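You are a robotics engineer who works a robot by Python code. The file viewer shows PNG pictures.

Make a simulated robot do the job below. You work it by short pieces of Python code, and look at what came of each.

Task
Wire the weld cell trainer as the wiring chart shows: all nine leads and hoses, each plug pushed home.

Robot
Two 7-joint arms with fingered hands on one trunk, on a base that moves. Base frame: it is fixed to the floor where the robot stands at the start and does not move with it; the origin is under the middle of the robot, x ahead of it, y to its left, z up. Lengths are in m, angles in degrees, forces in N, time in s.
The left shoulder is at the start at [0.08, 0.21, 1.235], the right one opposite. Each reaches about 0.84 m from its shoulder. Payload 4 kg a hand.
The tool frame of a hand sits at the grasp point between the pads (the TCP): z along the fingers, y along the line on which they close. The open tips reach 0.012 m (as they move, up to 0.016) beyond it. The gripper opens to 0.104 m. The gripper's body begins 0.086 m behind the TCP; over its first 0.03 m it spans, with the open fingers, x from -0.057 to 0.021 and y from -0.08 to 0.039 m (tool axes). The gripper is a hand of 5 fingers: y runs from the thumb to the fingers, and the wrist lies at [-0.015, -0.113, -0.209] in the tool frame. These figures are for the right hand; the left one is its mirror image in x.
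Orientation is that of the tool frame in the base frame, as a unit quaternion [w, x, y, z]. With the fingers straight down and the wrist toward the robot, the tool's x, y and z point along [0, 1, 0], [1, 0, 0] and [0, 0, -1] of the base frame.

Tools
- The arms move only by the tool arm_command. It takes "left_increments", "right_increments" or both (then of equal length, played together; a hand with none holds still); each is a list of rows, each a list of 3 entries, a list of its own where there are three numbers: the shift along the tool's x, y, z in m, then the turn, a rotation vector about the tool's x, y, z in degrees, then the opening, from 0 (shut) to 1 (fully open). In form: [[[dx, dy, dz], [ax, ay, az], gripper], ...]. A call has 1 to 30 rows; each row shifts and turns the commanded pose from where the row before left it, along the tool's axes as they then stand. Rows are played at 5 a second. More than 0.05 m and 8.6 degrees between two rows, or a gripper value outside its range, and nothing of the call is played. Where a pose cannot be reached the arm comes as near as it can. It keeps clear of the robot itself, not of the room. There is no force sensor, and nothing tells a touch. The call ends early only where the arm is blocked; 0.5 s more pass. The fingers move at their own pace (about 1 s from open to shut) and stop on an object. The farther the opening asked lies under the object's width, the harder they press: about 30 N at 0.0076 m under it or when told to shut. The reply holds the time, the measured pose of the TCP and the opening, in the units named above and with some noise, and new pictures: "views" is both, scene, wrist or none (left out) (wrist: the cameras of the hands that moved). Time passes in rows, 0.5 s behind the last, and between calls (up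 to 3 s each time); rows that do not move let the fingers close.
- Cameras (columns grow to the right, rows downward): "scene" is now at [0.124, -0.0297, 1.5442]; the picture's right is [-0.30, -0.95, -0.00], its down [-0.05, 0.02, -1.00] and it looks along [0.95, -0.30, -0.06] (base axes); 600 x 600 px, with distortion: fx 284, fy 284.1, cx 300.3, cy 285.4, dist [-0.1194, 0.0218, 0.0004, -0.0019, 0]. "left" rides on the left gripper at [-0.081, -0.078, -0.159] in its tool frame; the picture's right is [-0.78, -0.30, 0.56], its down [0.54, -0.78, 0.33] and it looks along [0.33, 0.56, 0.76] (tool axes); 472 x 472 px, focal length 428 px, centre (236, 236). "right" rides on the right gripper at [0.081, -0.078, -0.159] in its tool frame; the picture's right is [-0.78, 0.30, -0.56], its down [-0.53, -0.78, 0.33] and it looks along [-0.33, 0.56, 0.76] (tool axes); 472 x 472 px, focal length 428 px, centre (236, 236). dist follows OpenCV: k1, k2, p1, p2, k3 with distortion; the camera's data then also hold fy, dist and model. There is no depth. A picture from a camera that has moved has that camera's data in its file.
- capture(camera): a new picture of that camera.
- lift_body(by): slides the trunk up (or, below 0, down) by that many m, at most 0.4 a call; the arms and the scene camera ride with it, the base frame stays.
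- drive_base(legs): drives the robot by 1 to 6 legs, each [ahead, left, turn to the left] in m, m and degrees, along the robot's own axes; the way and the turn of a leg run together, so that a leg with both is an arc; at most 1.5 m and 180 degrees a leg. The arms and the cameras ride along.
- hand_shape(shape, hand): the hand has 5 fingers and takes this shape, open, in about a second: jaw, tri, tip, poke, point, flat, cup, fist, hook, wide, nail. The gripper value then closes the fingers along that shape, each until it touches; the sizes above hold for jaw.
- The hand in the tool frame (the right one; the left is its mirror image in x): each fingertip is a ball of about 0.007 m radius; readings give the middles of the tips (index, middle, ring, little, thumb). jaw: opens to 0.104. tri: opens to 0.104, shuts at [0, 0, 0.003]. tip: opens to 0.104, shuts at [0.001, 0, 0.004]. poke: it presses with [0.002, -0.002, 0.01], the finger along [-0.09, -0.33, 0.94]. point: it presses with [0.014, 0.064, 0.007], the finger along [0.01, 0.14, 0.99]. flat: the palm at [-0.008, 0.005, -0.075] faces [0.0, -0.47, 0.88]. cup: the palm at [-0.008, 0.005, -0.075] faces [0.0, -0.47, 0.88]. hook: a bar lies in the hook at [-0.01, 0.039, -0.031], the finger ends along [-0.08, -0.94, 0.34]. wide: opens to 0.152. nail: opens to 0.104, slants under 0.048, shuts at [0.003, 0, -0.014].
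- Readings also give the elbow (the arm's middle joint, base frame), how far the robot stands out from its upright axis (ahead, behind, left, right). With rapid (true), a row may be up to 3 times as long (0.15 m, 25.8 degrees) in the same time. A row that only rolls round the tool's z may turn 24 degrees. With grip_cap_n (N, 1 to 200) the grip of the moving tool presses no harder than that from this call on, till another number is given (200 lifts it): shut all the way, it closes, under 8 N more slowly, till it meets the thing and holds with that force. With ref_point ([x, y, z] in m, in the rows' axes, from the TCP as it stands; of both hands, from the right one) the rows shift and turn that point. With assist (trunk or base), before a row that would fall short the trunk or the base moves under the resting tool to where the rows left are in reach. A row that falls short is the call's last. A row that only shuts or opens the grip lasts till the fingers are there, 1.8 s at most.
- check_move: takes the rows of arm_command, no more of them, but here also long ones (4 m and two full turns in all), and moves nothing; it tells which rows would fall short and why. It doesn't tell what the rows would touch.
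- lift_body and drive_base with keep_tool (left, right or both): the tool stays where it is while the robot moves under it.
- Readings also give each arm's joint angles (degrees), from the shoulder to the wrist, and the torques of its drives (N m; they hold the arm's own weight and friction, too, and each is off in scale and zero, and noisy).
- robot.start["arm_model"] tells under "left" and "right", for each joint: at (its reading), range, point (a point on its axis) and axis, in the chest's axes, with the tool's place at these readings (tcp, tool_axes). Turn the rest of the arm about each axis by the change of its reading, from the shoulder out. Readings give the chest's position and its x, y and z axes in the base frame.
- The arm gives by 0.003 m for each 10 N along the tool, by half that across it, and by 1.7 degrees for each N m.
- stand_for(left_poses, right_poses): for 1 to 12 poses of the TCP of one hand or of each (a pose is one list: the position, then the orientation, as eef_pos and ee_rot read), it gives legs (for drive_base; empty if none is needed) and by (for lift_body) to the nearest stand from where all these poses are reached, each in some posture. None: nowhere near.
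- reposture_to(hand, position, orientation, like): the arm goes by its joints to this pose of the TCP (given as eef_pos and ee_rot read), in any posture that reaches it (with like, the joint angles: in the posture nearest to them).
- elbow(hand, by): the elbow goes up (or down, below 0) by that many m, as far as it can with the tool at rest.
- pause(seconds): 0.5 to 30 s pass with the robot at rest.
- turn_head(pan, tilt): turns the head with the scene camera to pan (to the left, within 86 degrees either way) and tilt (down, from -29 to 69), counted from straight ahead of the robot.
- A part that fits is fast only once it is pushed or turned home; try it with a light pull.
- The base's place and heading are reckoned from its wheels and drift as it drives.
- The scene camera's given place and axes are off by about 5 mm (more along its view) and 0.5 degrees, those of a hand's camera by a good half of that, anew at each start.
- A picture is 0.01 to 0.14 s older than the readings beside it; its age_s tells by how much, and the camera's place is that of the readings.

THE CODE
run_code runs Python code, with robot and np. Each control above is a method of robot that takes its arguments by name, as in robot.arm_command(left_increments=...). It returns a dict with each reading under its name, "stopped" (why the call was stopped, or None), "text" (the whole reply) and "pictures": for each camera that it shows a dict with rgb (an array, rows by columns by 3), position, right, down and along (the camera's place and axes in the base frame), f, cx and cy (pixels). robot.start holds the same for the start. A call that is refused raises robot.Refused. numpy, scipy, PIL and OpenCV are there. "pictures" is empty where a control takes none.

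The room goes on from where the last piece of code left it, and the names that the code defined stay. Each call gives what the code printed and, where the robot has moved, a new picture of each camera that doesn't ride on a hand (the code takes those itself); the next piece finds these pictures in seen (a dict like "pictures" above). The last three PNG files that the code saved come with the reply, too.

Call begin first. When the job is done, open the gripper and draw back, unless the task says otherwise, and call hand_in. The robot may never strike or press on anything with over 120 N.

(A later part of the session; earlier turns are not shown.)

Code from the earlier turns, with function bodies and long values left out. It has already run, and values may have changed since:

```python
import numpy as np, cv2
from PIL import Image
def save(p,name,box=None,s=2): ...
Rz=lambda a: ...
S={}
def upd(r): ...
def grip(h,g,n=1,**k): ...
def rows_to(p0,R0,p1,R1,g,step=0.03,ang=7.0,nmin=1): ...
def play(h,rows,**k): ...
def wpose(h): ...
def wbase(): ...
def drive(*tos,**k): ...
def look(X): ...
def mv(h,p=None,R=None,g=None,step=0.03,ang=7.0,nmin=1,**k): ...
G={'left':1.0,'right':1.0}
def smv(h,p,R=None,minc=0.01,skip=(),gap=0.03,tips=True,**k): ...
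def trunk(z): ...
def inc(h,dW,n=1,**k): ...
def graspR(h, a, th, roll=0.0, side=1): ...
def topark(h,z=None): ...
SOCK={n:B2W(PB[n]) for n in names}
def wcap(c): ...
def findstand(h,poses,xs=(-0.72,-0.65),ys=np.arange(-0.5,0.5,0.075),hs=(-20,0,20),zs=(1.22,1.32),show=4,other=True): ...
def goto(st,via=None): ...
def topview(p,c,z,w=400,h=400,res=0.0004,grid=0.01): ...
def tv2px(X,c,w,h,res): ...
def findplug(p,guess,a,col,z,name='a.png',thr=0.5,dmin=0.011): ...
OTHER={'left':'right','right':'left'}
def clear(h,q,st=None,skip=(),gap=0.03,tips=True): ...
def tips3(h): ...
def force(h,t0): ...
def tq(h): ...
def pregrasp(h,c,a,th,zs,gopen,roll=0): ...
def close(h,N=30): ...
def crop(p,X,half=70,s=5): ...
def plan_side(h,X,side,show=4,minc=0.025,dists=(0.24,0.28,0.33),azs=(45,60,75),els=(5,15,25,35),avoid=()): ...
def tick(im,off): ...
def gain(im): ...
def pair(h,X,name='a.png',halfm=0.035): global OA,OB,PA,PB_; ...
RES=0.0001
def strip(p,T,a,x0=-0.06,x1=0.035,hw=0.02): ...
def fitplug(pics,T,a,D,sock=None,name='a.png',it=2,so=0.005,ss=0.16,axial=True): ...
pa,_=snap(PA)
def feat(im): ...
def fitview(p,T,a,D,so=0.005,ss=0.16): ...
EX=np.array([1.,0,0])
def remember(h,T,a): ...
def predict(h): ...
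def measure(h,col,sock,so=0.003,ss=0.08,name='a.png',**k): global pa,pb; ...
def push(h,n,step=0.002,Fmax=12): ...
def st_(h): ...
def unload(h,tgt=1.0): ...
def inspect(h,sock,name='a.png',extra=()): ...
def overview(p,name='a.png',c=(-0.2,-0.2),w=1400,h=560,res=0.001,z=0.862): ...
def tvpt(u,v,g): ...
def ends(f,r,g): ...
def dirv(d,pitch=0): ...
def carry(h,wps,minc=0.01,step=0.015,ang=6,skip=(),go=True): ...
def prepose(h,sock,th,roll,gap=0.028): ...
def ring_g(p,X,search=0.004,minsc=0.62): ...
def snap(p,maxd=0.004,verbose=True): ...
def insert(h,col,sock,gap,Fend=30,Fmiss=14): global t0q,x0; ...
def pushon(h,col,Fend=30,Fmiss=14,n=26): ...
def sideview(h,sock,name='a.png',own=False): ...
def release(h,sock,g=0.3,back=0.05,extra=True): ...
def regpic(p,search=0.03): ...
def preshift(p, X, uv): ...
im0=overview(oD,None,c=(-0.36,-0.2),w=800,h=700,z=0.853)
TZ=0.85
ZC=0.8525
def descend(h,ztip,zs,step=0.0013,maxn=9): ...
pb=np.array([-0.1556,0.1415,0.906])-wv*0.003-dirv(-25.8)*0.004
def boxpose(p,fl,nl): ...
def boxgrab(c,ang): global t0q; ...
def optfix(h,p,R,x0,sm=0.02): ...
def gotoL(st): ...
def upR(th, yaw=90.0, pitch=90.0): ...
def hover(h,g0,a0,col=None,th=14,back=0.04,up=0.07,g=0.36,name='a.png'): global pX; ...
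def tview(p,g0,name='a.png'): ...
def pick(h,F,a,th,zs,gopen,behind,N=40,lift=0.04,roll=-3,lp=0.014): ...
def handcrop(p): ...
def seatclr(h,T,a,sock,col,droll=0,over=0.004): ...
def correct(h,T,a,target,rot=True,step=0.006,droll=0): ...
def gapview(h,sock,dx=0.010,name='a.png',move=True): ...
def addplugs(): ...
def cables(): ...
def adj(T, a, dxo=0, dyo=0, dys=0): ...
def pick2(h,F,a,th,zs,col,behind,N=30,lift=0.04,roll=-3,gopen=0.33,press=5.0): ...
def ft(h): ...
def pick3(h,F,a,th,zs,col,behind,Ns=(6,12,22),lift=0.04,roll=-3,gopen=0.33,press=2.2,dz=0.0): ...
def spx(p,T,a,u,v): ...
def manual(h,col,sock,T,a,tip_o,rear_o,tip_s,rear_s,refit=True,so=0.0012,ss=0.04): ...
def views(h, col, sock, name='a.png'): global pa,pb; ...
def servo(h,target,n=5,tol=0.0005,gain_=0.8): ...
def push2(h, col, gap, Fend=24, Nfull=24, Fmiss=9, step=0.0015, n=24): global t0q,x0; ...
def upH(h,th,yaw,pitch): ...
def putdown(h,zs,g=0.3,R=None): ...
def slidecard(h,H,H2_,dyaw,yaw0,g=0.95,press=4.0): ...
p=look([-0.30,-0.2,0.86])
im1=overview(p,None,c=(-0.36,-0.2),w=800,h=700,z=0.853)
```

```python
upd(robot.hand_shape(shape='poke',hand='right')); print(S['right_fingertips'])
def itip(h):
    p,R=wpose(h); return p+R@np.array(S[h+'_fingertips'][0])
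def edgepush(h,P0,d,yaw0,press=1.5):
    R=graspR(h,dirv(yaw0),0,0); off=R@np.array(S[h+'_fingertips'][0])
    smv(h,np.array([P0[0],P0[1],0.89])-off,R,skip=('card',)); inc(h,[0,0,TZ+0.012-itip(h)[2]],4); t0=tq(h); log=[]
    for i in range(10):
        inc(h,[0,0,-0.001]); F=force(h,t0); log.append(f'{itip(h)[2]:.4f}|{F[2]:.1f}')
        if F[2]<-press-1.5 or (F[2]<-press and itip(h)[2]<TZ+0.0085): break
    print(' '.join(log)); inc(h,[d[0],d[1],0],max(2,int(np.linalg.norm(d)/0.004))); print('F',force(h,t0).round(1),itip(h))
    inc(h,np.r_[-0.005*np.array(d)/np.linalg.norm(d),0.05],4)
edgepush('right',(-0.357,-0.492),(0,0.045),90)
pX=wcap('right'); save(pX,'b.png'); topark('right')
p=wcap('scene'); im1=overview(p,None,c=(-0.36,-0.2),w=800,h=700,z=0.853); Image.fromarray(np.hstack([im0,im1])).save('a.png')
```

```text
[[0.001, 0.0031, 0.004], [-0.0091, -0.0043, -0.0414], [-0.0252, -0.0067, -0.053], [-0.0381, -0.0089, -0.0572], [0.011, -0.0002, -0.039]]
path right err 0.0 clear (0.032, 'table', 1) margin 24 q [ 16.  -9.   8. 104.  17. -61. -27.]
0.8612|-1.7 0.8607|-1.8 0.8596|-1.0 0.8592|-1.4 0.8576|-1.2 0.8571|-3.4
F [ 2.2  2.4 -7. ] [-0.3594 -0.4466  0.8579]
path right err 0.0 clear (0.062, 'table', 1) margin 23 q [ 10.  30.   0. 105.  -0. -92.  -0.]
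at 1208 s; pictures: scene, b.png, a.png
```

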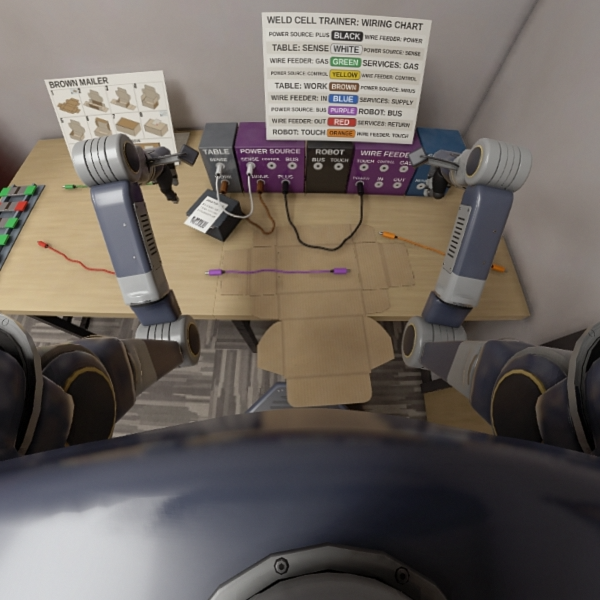

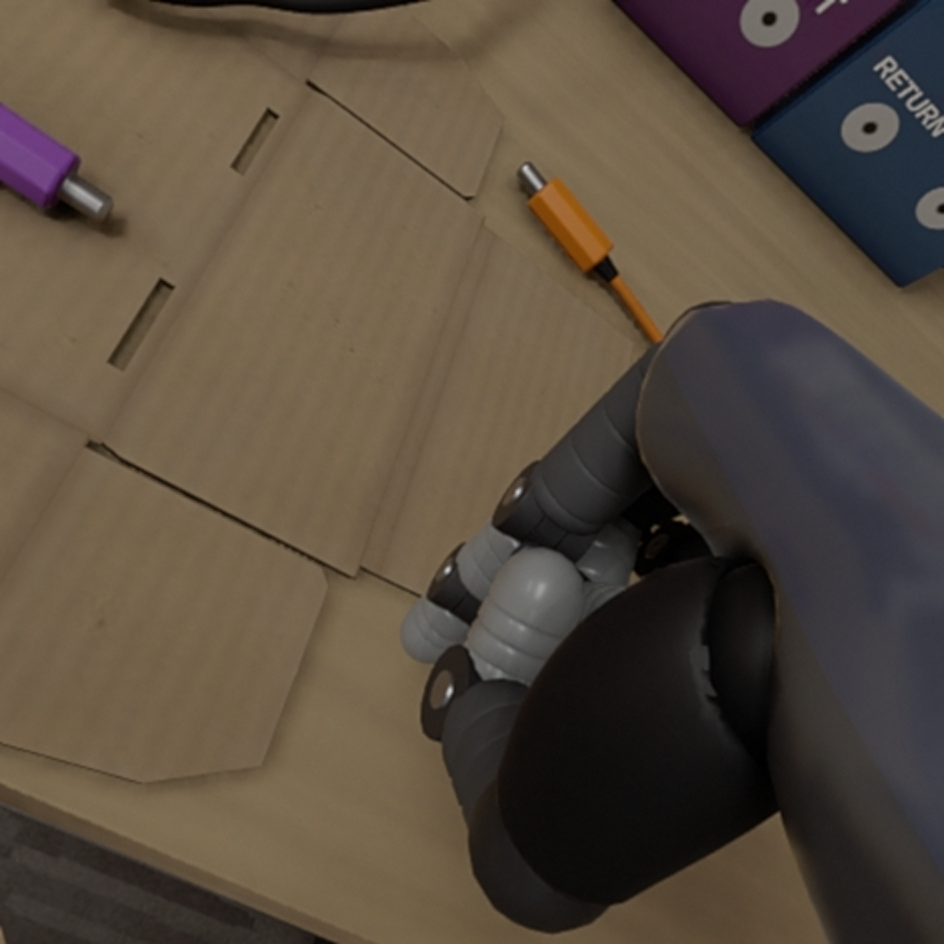

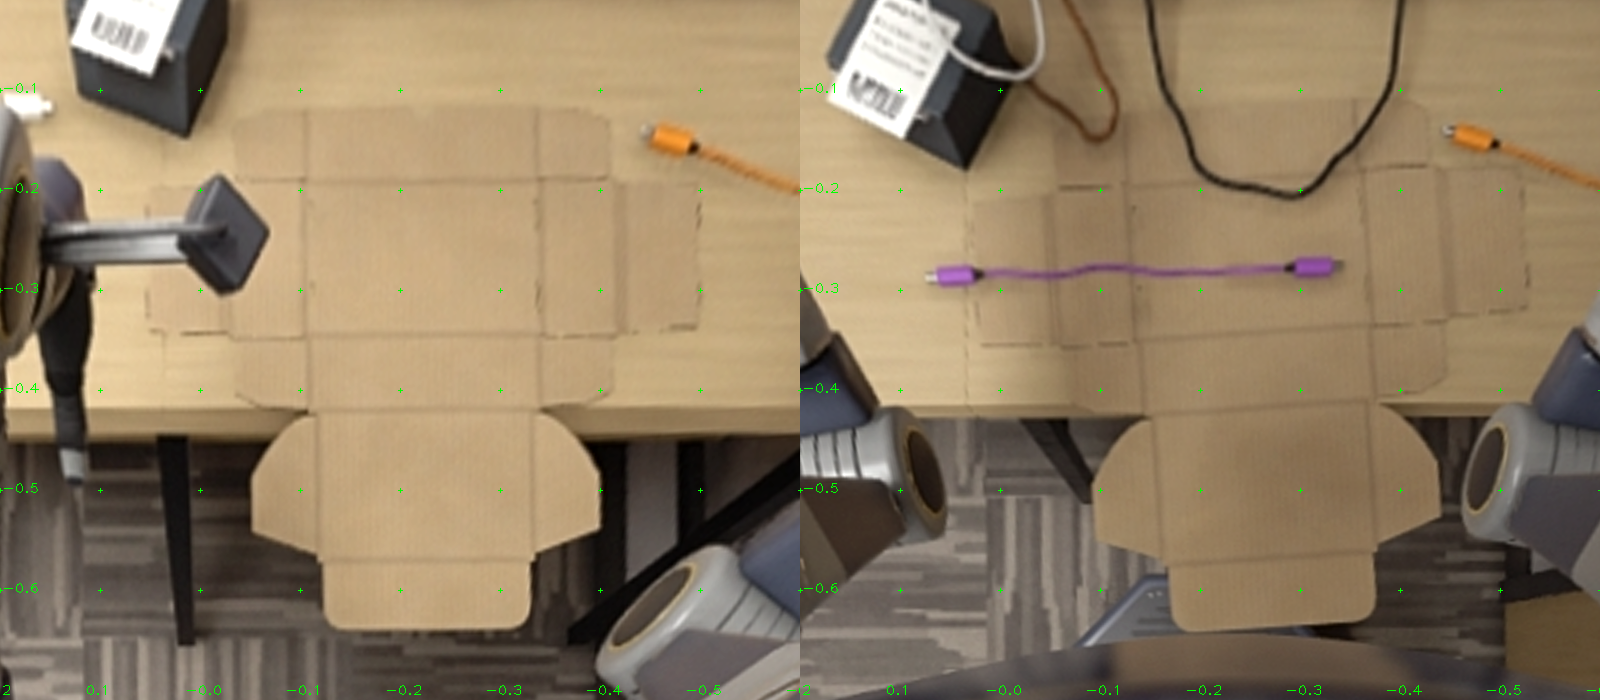

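```python
edgepush('right',(-0.367,-0.465),(0,0.053),90,press=1.2)
topark('right')
p=wcap('scene'); im1=overview(p,None,c=(-0.36,-0.2),w=800,h=700,z=0.853); Image.fromarray(np.hstack([im0,im1])).save('a.png')
```

```text
path right err 0.0 clear (0.032, 'table', 1) margin 24 q [ 14. -13.   4. 107.  14. -59. -22.]
0.8623|0.4 0.8619|0.8 0.8614|0.5 0.8597|0.5 0.8603|-0.0 0.8586|1.2 0.8585|-2.7
F [-0.7  0.6  1.5] [-0.3733 -0.4081  0.859 ]
path right err 0.0 clear (0.064, 'table', 1) margin 23 q [ 12.  30.  -2. 105.   1. -92.   1.]
at 1222 s; pictures: scene, a.png
```

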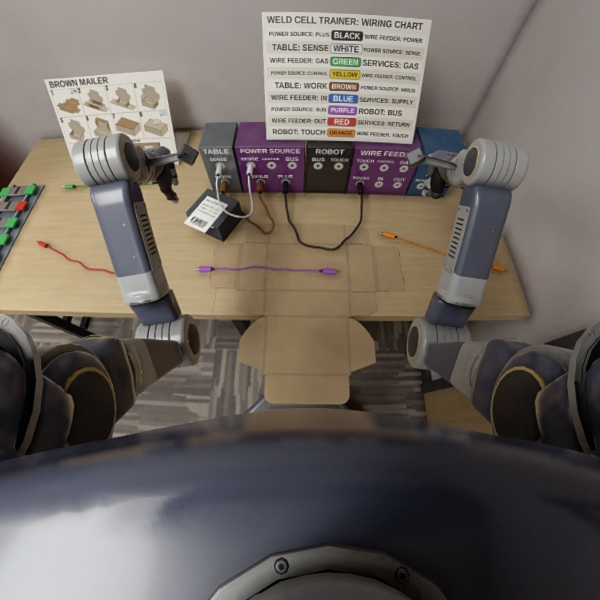

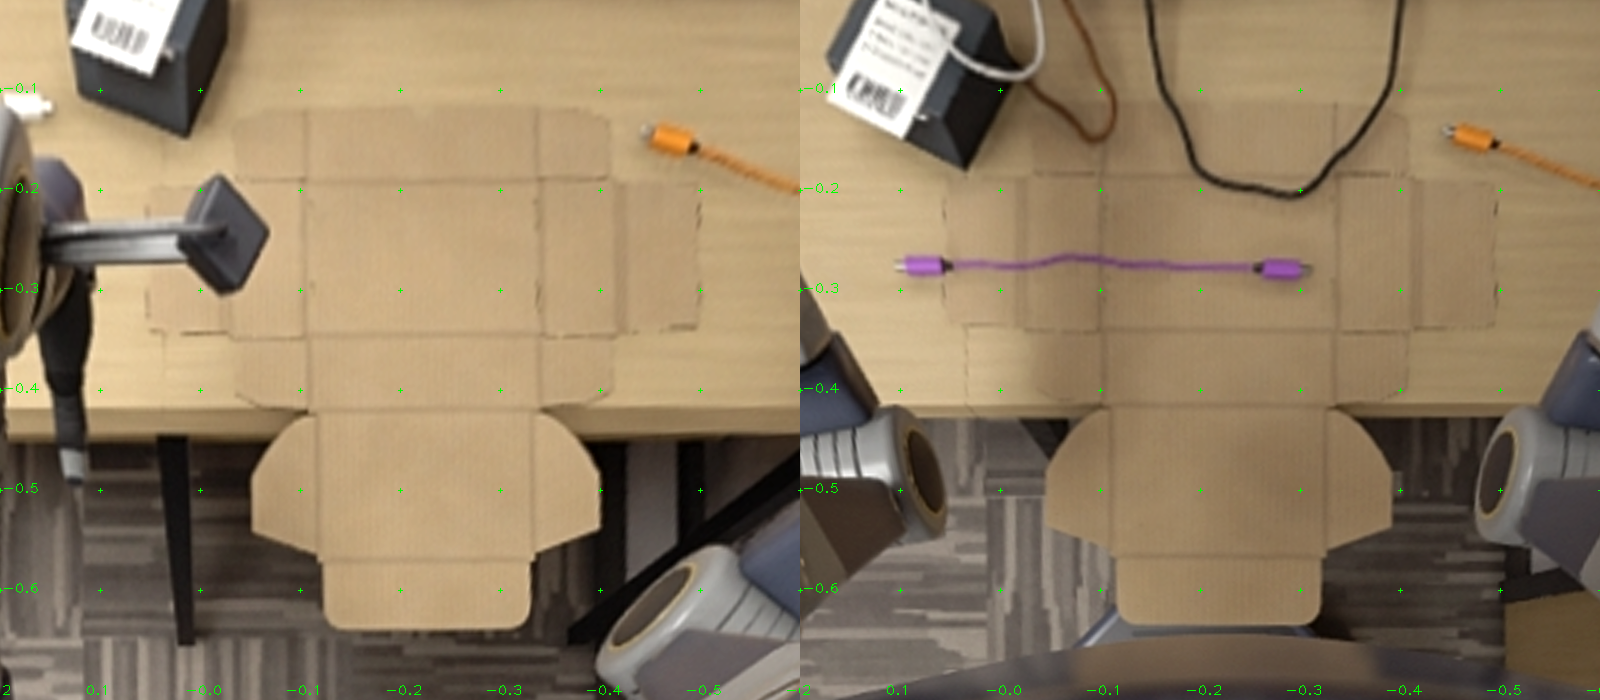

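```python
upd(robot.hand_shape(shape='tip',hand='right')); G['right']=0.33
drive([-0.74,0.16,0]); p=goto([-0.66,0.16,0,1.34])
g0=np.array([-0.276,0.076,TZ+0.0085]); a0=dirv(90)
hover('right',g0,a0,th=14,g=0.33)
```

```text
base [-0.7459  0.1574  0.27  ]
base [-0.6612  0.1629 -0.03  ]
reloc n 10 d [ 0.5  2.  -0.4] yaw 0.41 rms px 0.14
base [-0.658   0.1657 -0.4393] 0.038
path right err 0.0 clear (0.042, 'label', 3) margin 23 q [  6. -16.  -8. 116.   9. -62.   4.]
at 1235 s; pictures: scene, a.png
```

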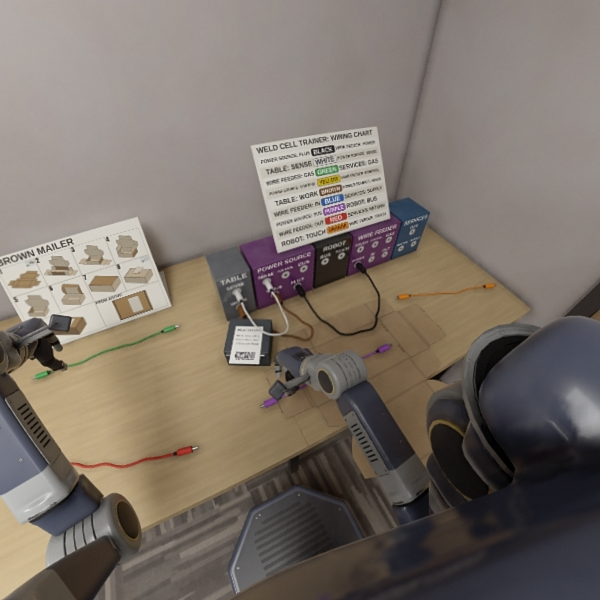

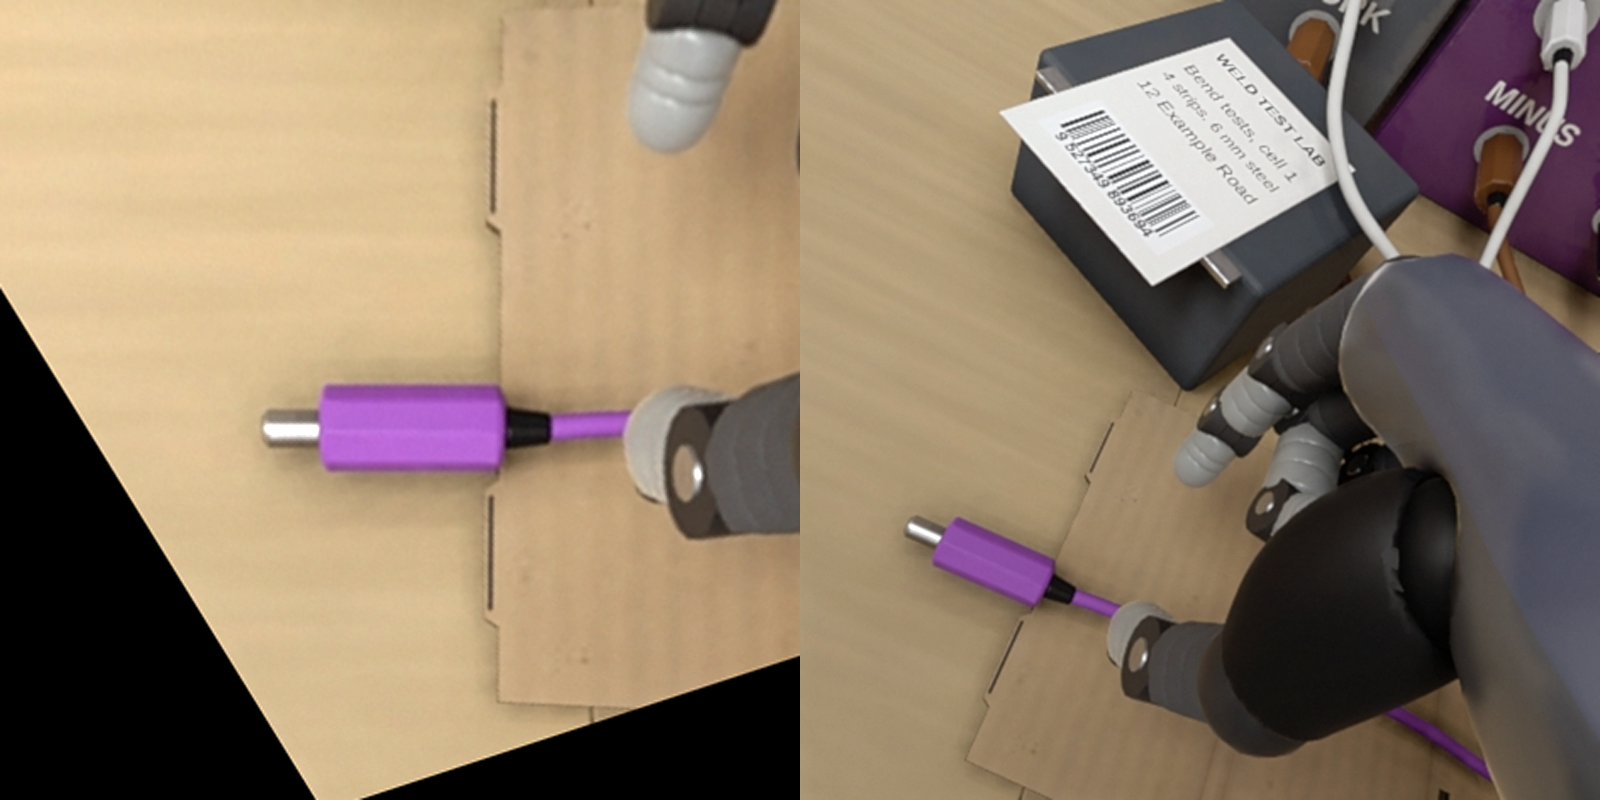

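```python
F_,a_=ends((321,428),(504,428),g0)
pick3('right',F_,a_,14,TZ,'purple',0.021,Ns=(6,11),press=1.8,roll=-1)
pi_,Ri=prepose('right','P_BUS',14,10,gap=0.035)
carry('right',[((-0.27,0.02,0.96),graspR('right',dirv(75),14)),((-0.22,-0.08,1.0),graspR('right',dirv(45),14)),((-0.13,-0.15,0.99),graspR('right',dirv(15),14,8)),(pi_,Ri)],step=0.015,ang=6,skip=('table','card')); print(ft('right'))
sv=plan_side('left',SOCK['P_BUS']-[0.03,0,0],1,show=6,avoid=cables(),els=(5,15,25),azs=(50,60,75),minc=0.028)
```

```text
front [-0.2817  0.0917  0.8585] len 0.0366 dir 90.0
path right err 0.0 clear (0.032, 'label', 3) margin 33 q [  4. -19. -14. 111.   3. -53.  11.]
0.8612|1.0 0.8606|-0.8 0.8602|-1.0 0.8585|-0.1 0.8600|-3.6 0.8601|-5.2 tips [0.8601 0.9071 0.8607]
6 0.0129 [[1.0, 12.1, 4.0], [-8.9, -2.7, -54.1], [-0.5, -15.3, 2.8]] [0.8595 0.9132 0.8598] [ 1.4 -0.1 -4. ]
11 0.0138 [[0.8, 11.0, 2.8], [-8.0, -2.6, -57.5], [-0.9, -14.0, 2.7]] [0.8605 0.9166 0.8597] [ 1.5  0.  -4. ]
lifted 0.0113 [[1.1, 12.7, 3.6], [-8.0, -2.6, -57.5], [1.1, -14.6, 2.9]]
path right err 0.0 clear (0.033, 'label', 3) margin 22 q [ 10.  40.  -7.  63. -22. -89.  89.]
end err [-0.  -1.5 -1.5] 0.2 width 0.0113 [10.3, 39.7, -7.5, 64.3, -21.5, -89.3, 89.3]
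[[1.1, 12.7, 3.6], [-8.0, -2.6, -57.5], [1.1, -14.6, 2.9]]
4.3 (0.33, 60, 5, 140) [  3.  47. -78.  64.  16.   1. -75.] (0.039, 'other', 12)
4.33 (0.33, 60, 5, 160) [ -0.  40. -72.  65. -32.  -2. -55.] (0.041, 'other', 1)
4.49 (0.33, 60, 5, -180) [-69.  28.  48.  63.  63. -30. 126.] (0.047, 'label', 21)
4.51 (0.33, 50, 5, 100) [ -1.  39. -62.  63.  26.  -2. -57.] (0.046, 'other', 12)
4.52 (0.33, 50, 5, 160) [-15.  32. -55.  66. -43. -15. -55.] (0.028, 'other', 18)
4.61 (0.33, 75, 5, 160) [   2.   68. -113.   52.   44.   28.  -90.] (0.044, 'blk', 21)
at 1251 s; pictures: scene, a.png
```

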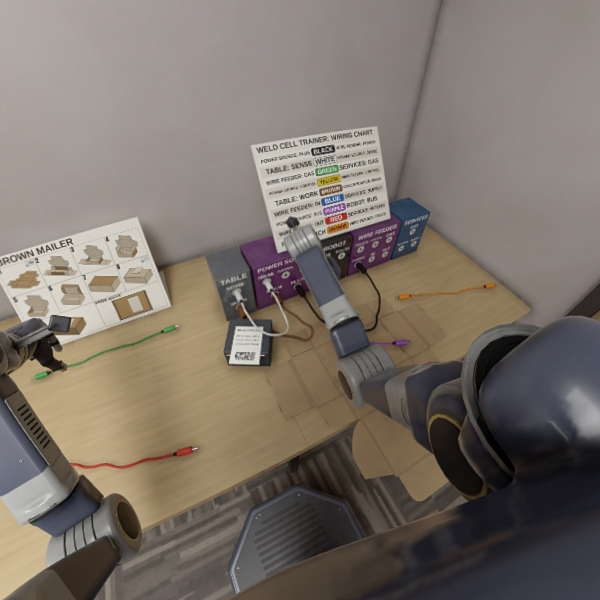

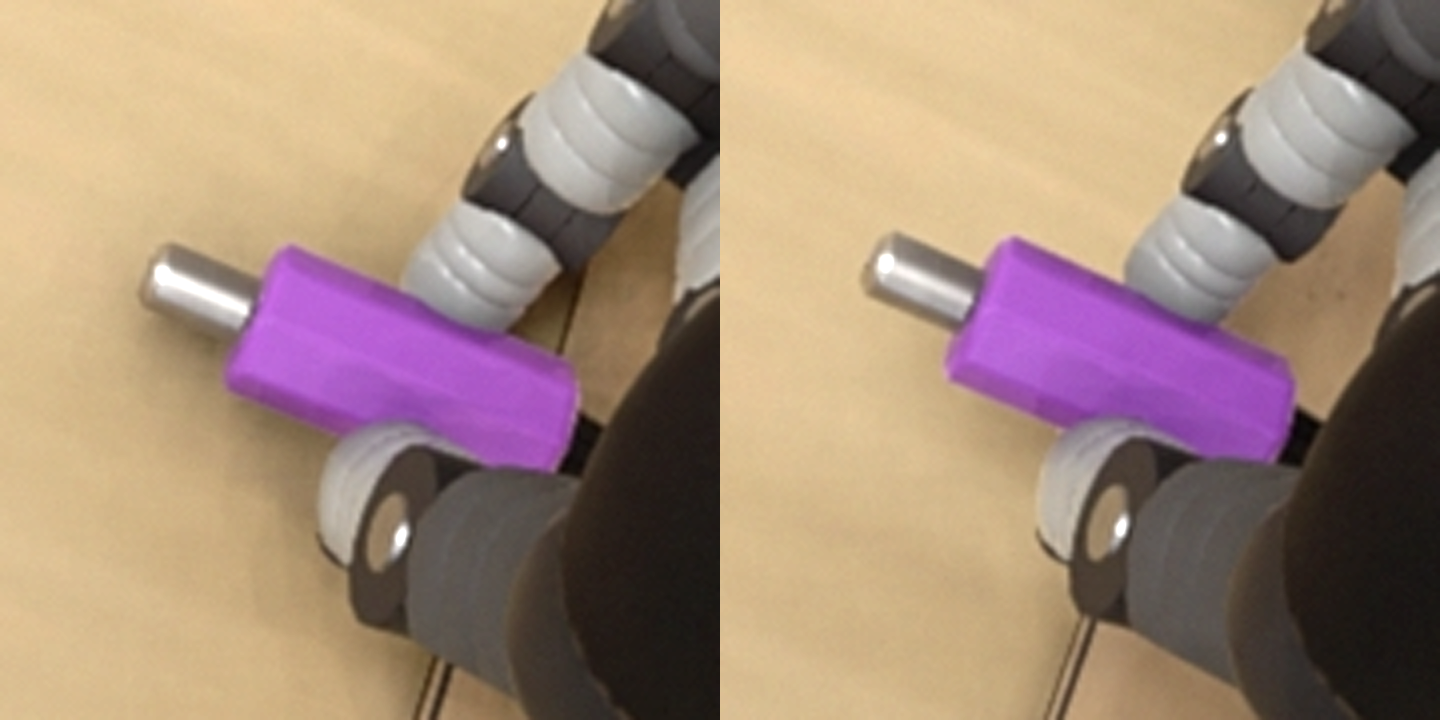

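```python
mv('left',sv[0][4],sv[0][5],g=0.3)
T,a=views('right','purple','P_BUS'); save(pb,'b.png')
```

```text
snap right NONE
snap left ['P_BUS', 'F_GAS', 'S_GAS', 'S_SUPPLY'] 3 [1.  0.6 0.9] [-0.13  0.03  0.01] res px 0.77
pred tip-socket [-34.8  -1.9  -1.8]
at 1257 s; pictures: scene, a.png, b.png
```

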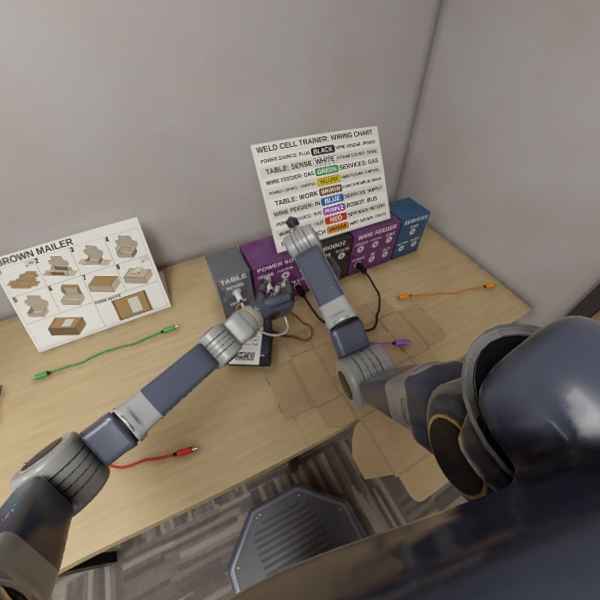

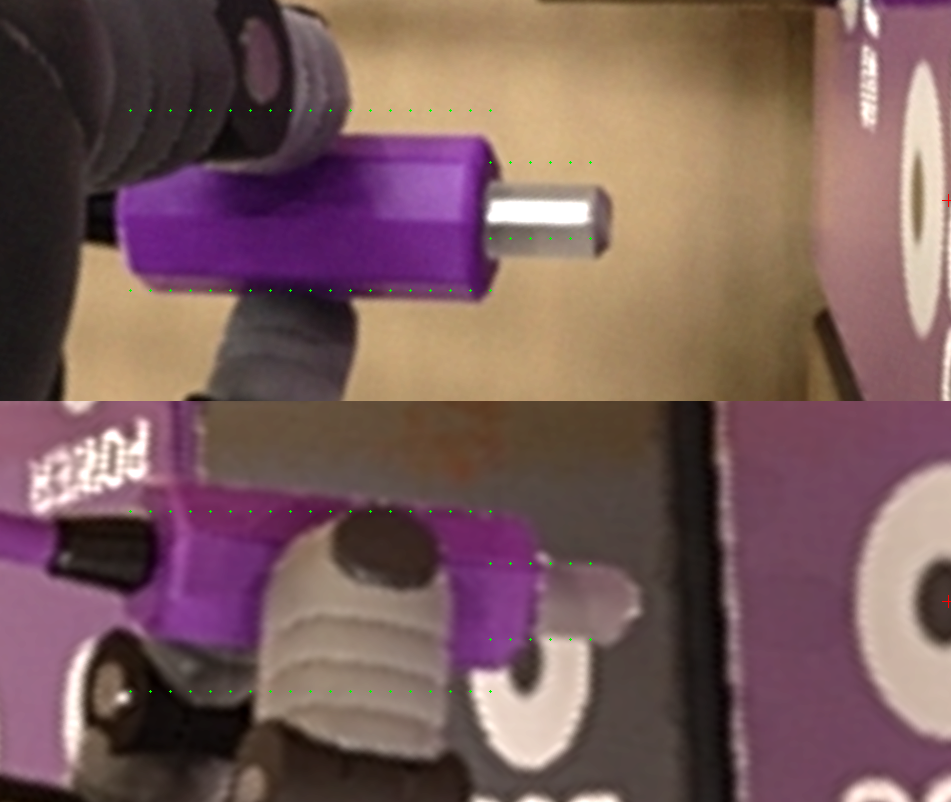

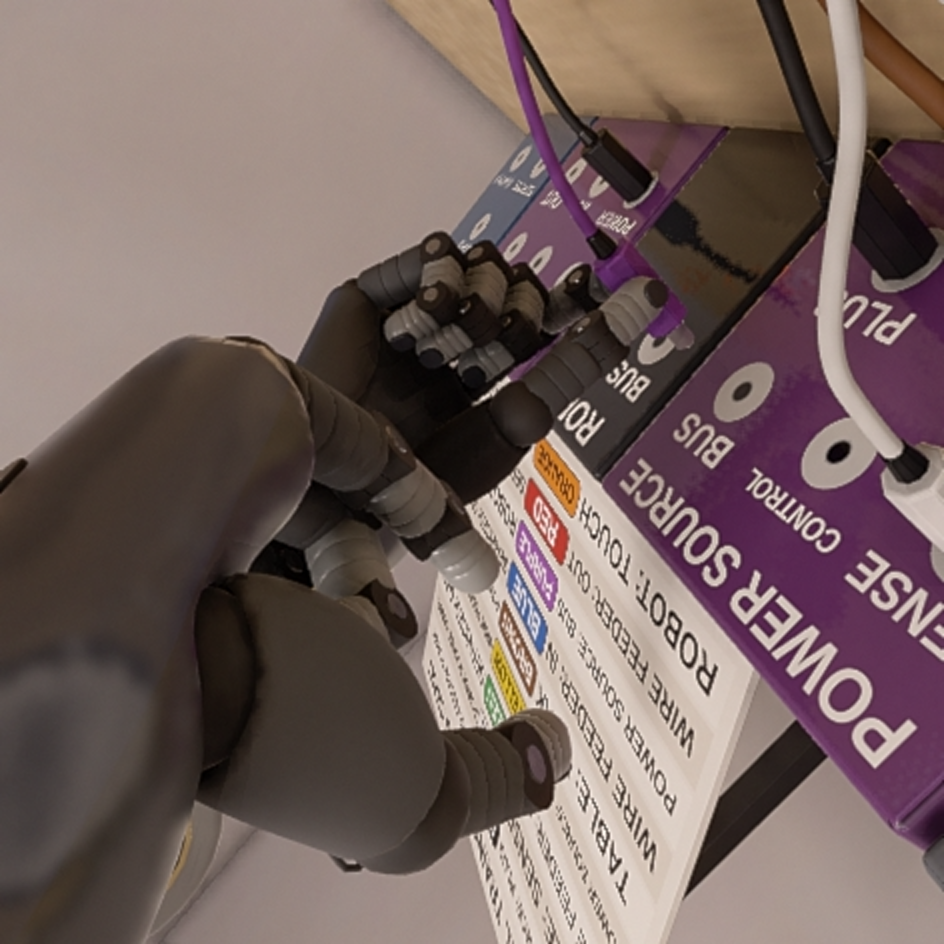

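```python
def man2(h,col,sock,T,a,tip_o,rear_o,tip_s,rear_s,ring_o=None,ring_s=None):
    xs=(SOCK[sock][0]-T[0]+0.06)/RES
    do=np.zeros(2) if ring_o is None else np.array(ring_o)-[xs,200]; ds=np.zeros(2) if ring_s is None else np.array(ring_s)-[xs,601]
    return manual(h,col,sock,T,a,np.array(tip_o)-do,np.array(rear_o)-do,np.array(tip_s)-ds,np.array(rear_s)-ds,refit=False)
T,a=man2('right','purple','P_BUS',T,a,(602,221),(140,211),(615,605),(160,560),ring_o=(919,200))
correct('right',T,a,SOCK['P_BUS']-[0.024,0,0],step=0.006)
T,a=views('right','purple','P_BUS')
```

```text
len 0.0468 res px 0.4 1.3 tip-socket [-31.8  -2.2   0.1] yaw,pitch [-0.5  5.2]
snap right NONE
snap left ['P_BUS', 'F_TOUCH', 'F_CTRL', 'F_GAS', 'F_OUT', 'S_GAS'] 2 [1.  0.7 1. ] [-0.11  0.06  0.02] res px 0.44
pred tip-socket [-24.5   0.7  -0.6]
at 1258 s; pictures: scene, a.png
```

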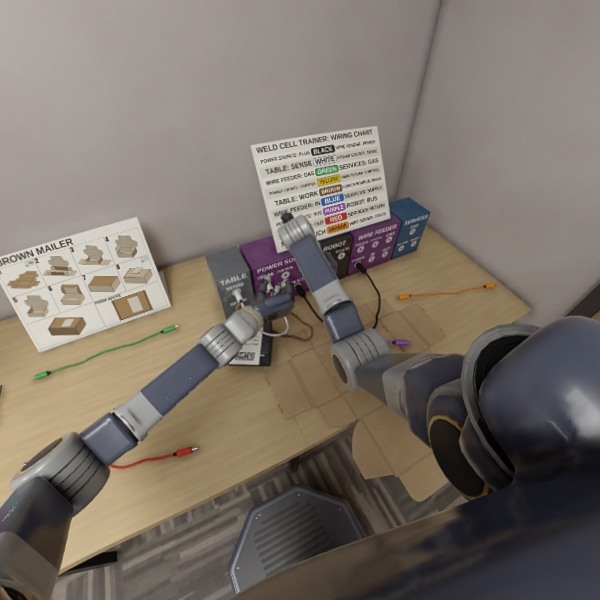

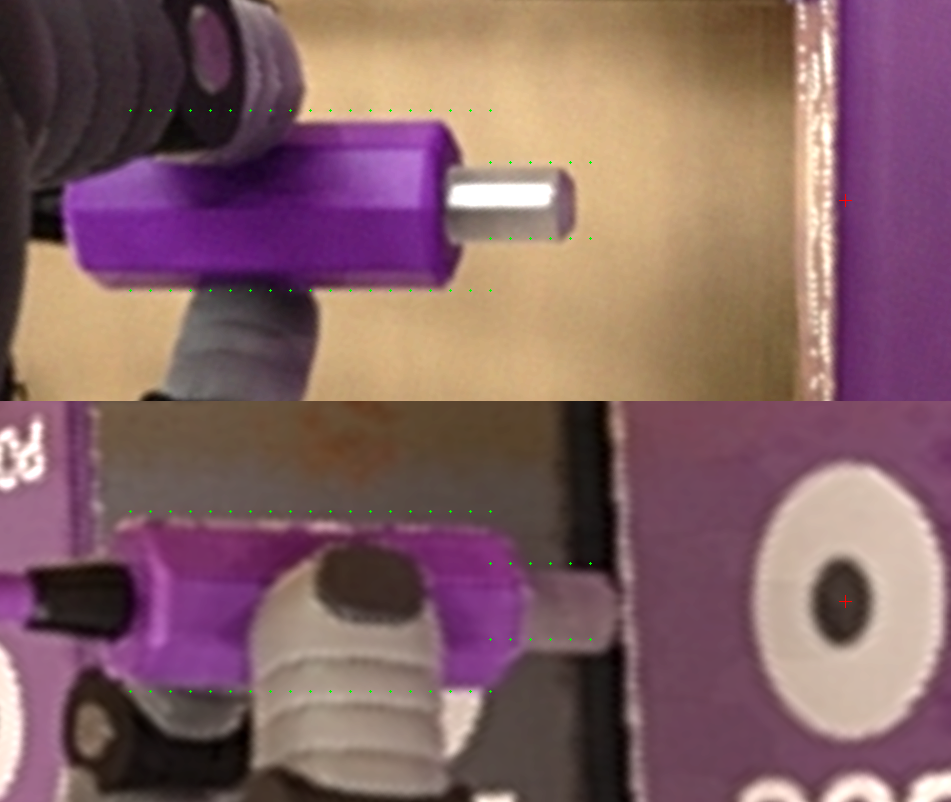

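```python
def nudge(h,T,a,yo,ys,ro=200,rs=601):
    eo=strip(pa,T,a)[1]; es=strip(pb,T,a)[1]
    d=np.linalg.solve(np.array([eo,es,EX]),np.array([yo-ro,ys-rs,0])*RES); print('off',(d*1000).round(2)); inc(h,-d,1)
nudge('right',T,a,204,611)
ok=push2('right','purple',0.0248); sideview('right','P_BUS')
```

```text
off [ 0.   -0.18  0.99]
-2:-1.9|1,-0,-0  0:-0.9|1,0,0  2:1.7|2,1,0  3:1.8|3,1,0  5:4.3|5,0,0  6:5.2|5,1,-0  GRIP  8:5.5|6,0,0  9:8.0|7,1,-0  10:9.3|9,0,-1  12:9.1|10,1,0  13:9.1|9,0,-0  15:13.2|9,-0,0  16:13.4|11,-1,-1  18:12.1|15,-1,-0  20:12.1|16,-1,-1  21:14.7|16,-1,-1  23:17.3|16,-1,-1  24:17.8|18,-1,-1  26:18.0|18,-1,-0  27:19.5|18,-1,-1
[[0.7, 12.0, 3.8], [-9.1, -2.3, -58.6], [-7.4, -11.6, 1.9]]
at 1273 s; pictures: scene, a.png
```

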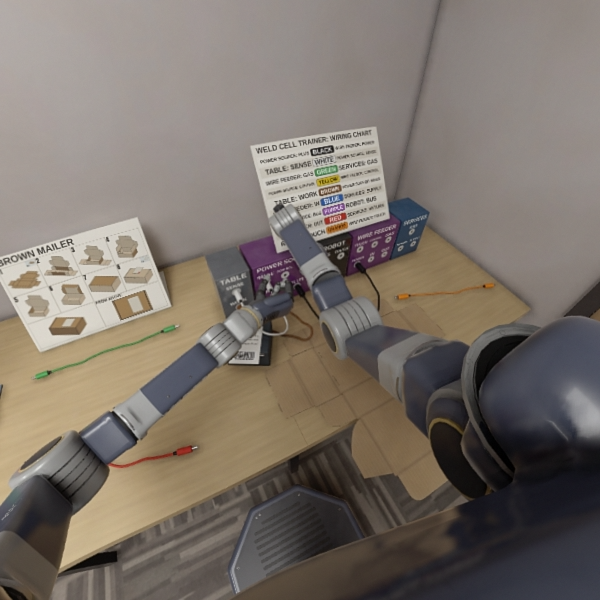

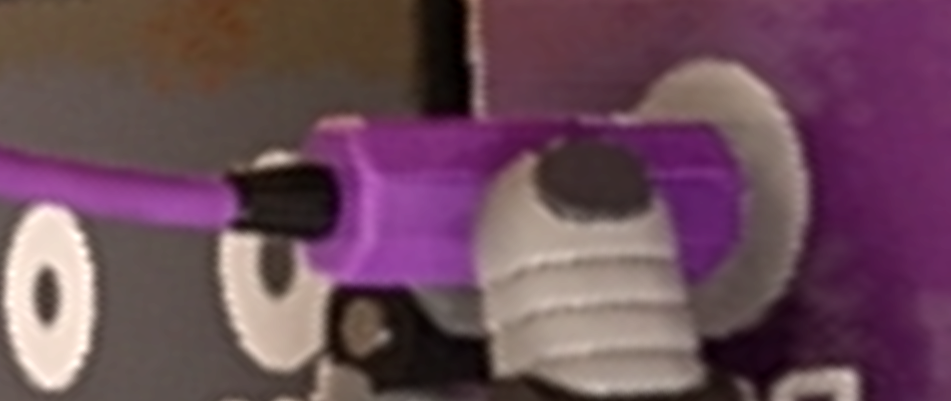

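```python
release('right','P_BUS',g=0.28,back=0.03); addplugs()
```

```text
d [18.9 -3.1 -1.2] F [12.8 -0.6 -1.4] plug dir [-0.6 -0.7] thumb [-0.0072, -0.011, 0.0016]
  d [18.5 -2.4 -2.6] F [ 7.9 -0.4 -0.5] plug dir [-0.4 -0.3] thumb [-0.006, -0.0115, 0.0015]
  d [17.9 -2.5 -2.5] F [ 3.7 -0.5  0.6] plug dir [-0.2 -0.1] thumb [-0.006, -0.0115, 0.0015]
  d [16.7 -1.5 -1.2] F [0.9 0.1 0.8] plug dir [-0.3  0. ] thumb [-0.0048, -0.0109, 0.0025]
snap right NONE
snap left ['P_BUS', 'R_TOUCH', 'F_TOUCH', 'F_CTRL', 'F_GAS', 'S_SUPPLY', 'S_GAS', 'S_RETURN'] 2 [ 0.7 -0.   0.5] [-0.07  0.08  0.02] res px 0.11
at 1278 s; pictures: scene, a.png
```

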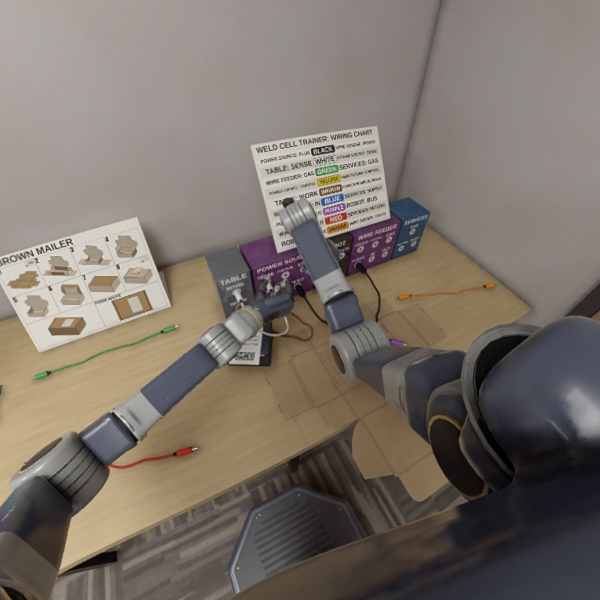

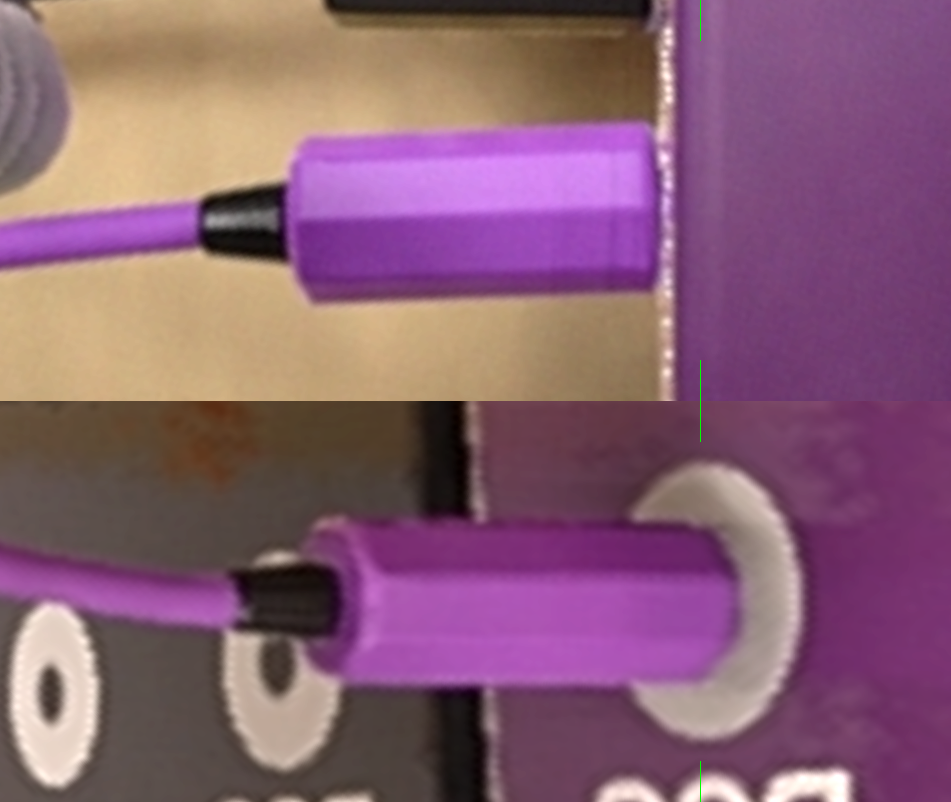

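```python
def bothpark(h):
    o=OTHER[h]; inc(h,[-0.04,0,0.05],3); inc(o,[-0.04,0.03*(1 if o=='left' else -1),0.06],3); topark(o); topark(h)
def station(Y,z=1.35,X=-0.655,at=None):
    if S['chest position'][2]<z: trunk(z)
    b=wbase()
    if abs(b[1]-Y)>0.02: drive([min(b[0],-0.715),b[1],0],[-0.715,Y,0]) if b[0]>-0.70 else drive([-0.715,Y,0])
    goto([X,Y,0,z])
    if at is not None:
        p=look([at[0],at[1],0.86]); overview(p,c=at,w=1200,h=700,res=0.0008); return p
bothpark('right'); p=station(-0.46,at=(-0.2,-0.35))
```

```text
path left err 0.0002 clear (0.059, 'other', 12) margin 23 q [ 26.  31. -20. 105.   7. -92.   8.]
left [10.4, 29.7, -0.1, 105.5, 0.3, -92.1, -0.2] [-0.1126  0.439   1.1003]
path right err 0.0 clear (0.079, 'pl_P_BUS', 0) margin 9 q [ 25.  31. -18. 105.   6. -92.   7.]
right [9.9, 29.7, -0.3, 105.9, -0.1, -92.4, 0.3] [-0.1176 -0.1111  1.1017]
base [-0.7142 -0.461   0.0607]
base [-0.6558 -0.4535  0.2607]
reloc n 10 d [-0.   6.9  0.3] yaw 0.3 rms px 0.08
base [-0.6559 -0.4569 -0.0383] 0.056
at 1301 s; pictures: scene, a.png
```

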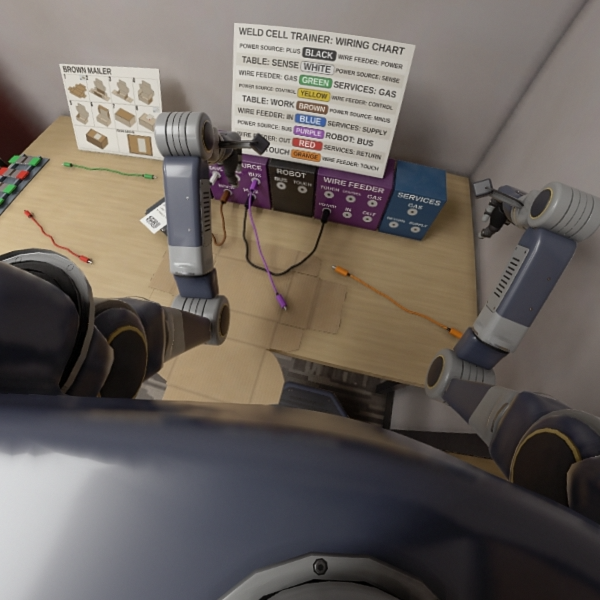

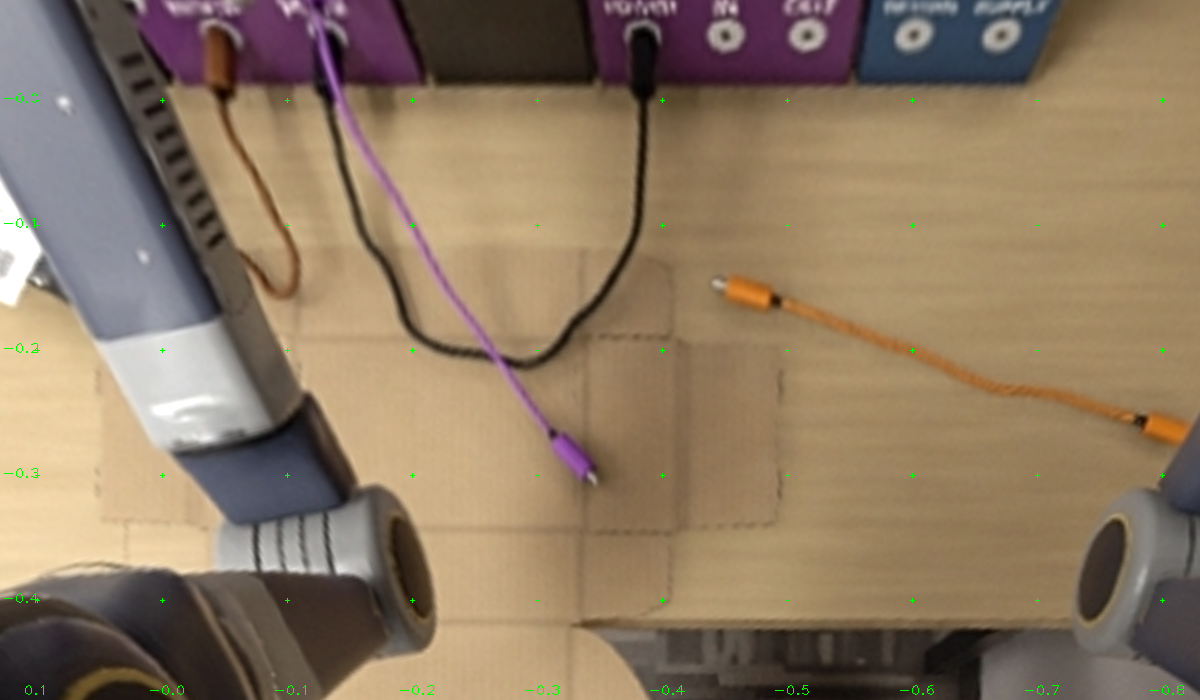

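```python
g0=np.array([-0.285,-0.329,ZC+0.0085]); a0=dirv(-140)
hover('left',g0,a0,th=14,g=0.33)
```

```text
path left err 0.0 clear (0.067, 'table', 1) margin 20 q [ 15.   7.   0.  95.  39. -95. -54.]
at 1303 s; pictures: scene, a.png
```

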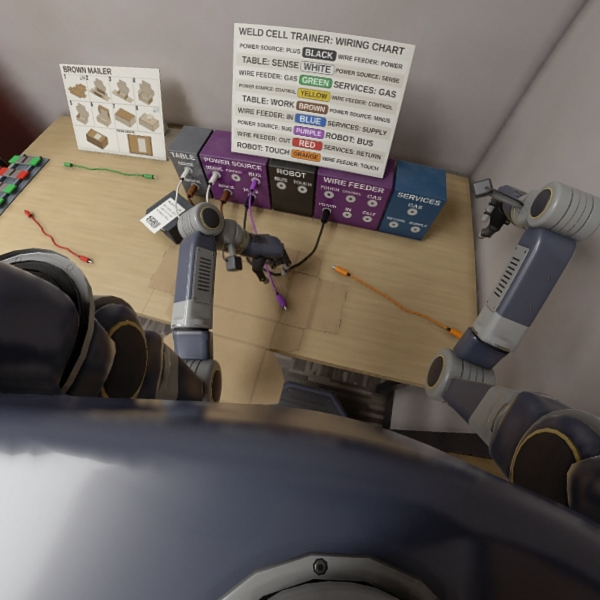

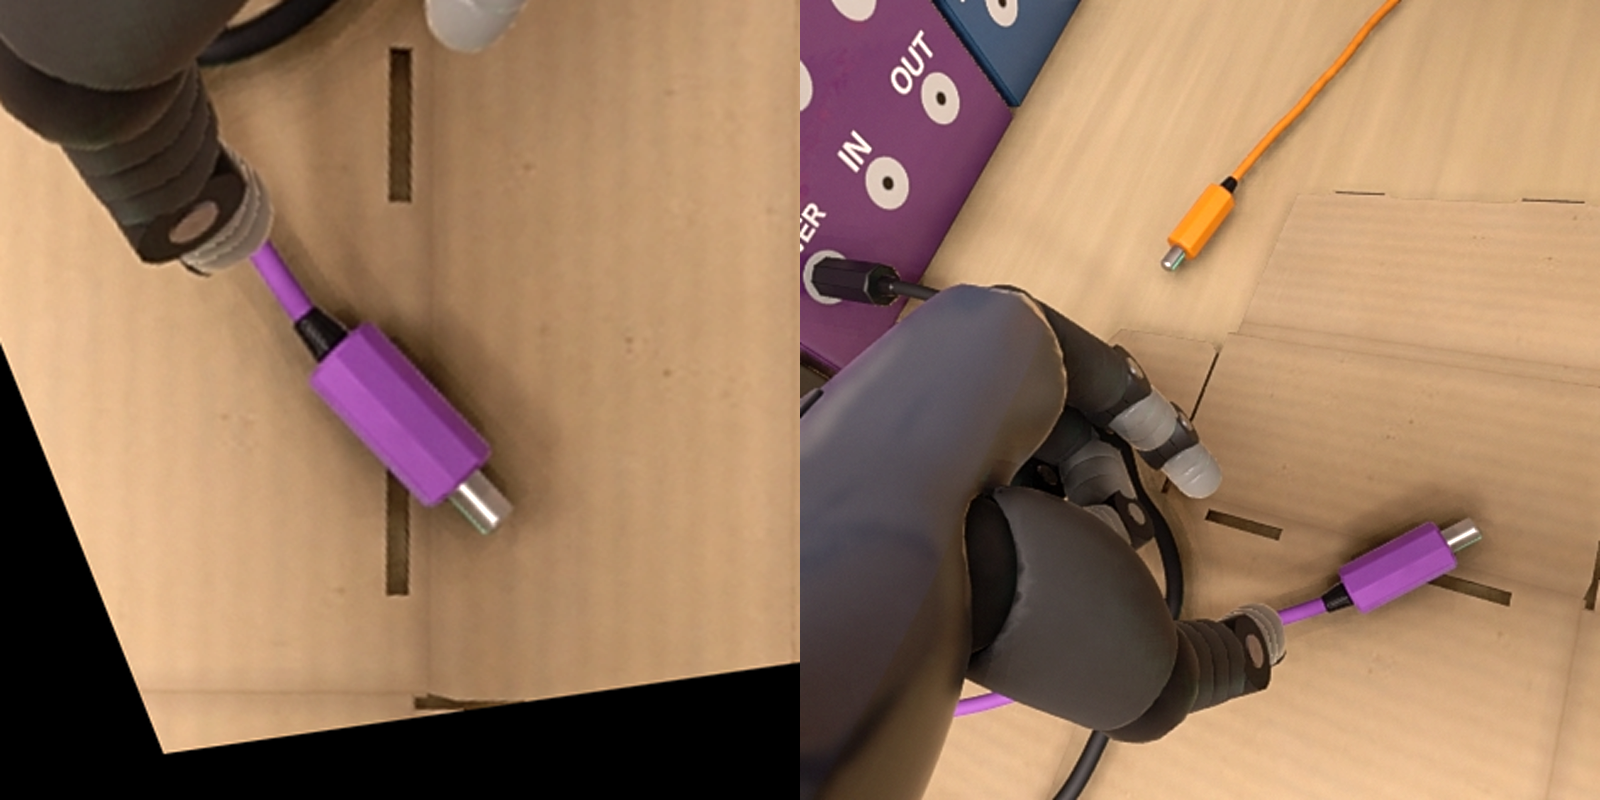

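```python
F_,a_=ends((460,480),(339,349),g0)
pick3('left',F_,a_,18,ZC,'purple',0.021,Ns=(6,11),press=1.8,roll=-1)
pi_,Ri=prepose('left','R_BUS',18,10,gap=0.035)
carry('left',[((-0.24,-0.33,0.95),graspR('left',dirv(-105),18)),((-0.17,-0.32,0.98),graspR('left',dirv(-60),18)),((-0.11,-0.275,0.98),graspR('left',dirv(-18),18,-8)),(pi_,Ri)],step=0.015,ang=6,skip=('table','card')); print(ft('left'))
sv=plan_side('right',SOCK['R_BUS']-[0.03,0,0],-1,show=6,avoid=cables(),els=(5,15,25),azs=(50,60,75),minc=0.028)
```

```text
front [-0.3011 -0.3411  0.861 ] len 0.0357 dir -137.3
path left err 0.0 clear (0.175, 'pl_P_BUS', 15) margin 22 q [ 14.   0.   0.  95.  41. -89. -54.]
0.8680|-0.4 0.8663|-2.2 0.8647|-2.1 0.8638|0.7 0.8627|-1.0 0.8632|-4.3 0.8624|-6.7 tips [0.8624 0.9076 0.863 ]
6 0.0083 [[-0.5, 9.6, 3.8], [8.1, -2.3, -56.0], [-0.8, -16.5, 3.5]] [0.8629 0.917  0.8629] [ 2.  -2.4 -6.2]
11 0.0077 [[-2.3, 9.1, 4.3], [8.4, -1.8, -58.2], [-0.8, -16.2, 2.4]] [0.8628 0.9188 0.8637] [ 2.  -3.2 -6.6]
lifted 0.0064 [[-0.9, 9.7, 4.8], [8.5, -3.4, -57.5], [-1.2, -15.8, 3.9]]
path left err 0.0 clear (0.021, 'pl_P_BUS', 3) margin 22 q [ -5.  37.  -7.  66. -26. -93. 105.]
end err [ 1.4  0.1 -1.2] 0.2 width 0.0064 [-5.4, 36.3, -5.9, 67.1, -26.2, -92.5, 104.3]
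[[-0.9, 9.7, 4.8], [8.5, -3.4, -57.5], [-1.2, -15.8, 3.9]]
4.3 (0.28, 60, 5, 140) [-48.  18.  26.  56.  97. -33.  62.] (0.033, 'other', 0)
4.4 (0.28, 60, 15, 120) [-39.  17.  14.  61.  76. -29.  66.] (0.036, 'other', 0)
4.58 (0.33, 60, 5, -180) [-66.  15.  53.  77.  70. -44. 128.] (0.045, 'other', 1)
4.58 (0.28, 60, 25, 100) [-33.  19.   9.  65.  53. -35.  68.] (0.038, 'other', 0)
4.58 (0.33, 60, 5, -80) [   1.   32.  -17.   52.   97.  -50. -139.] (0.029, 'trainer', 2)
4.61 (0.33, 60, 5, -100) [   4.   29.  -24.   62.   92.  -46. -150.] (0.036, 'trainer', 2)
at 1322 s; pictures: scene, a.png
```

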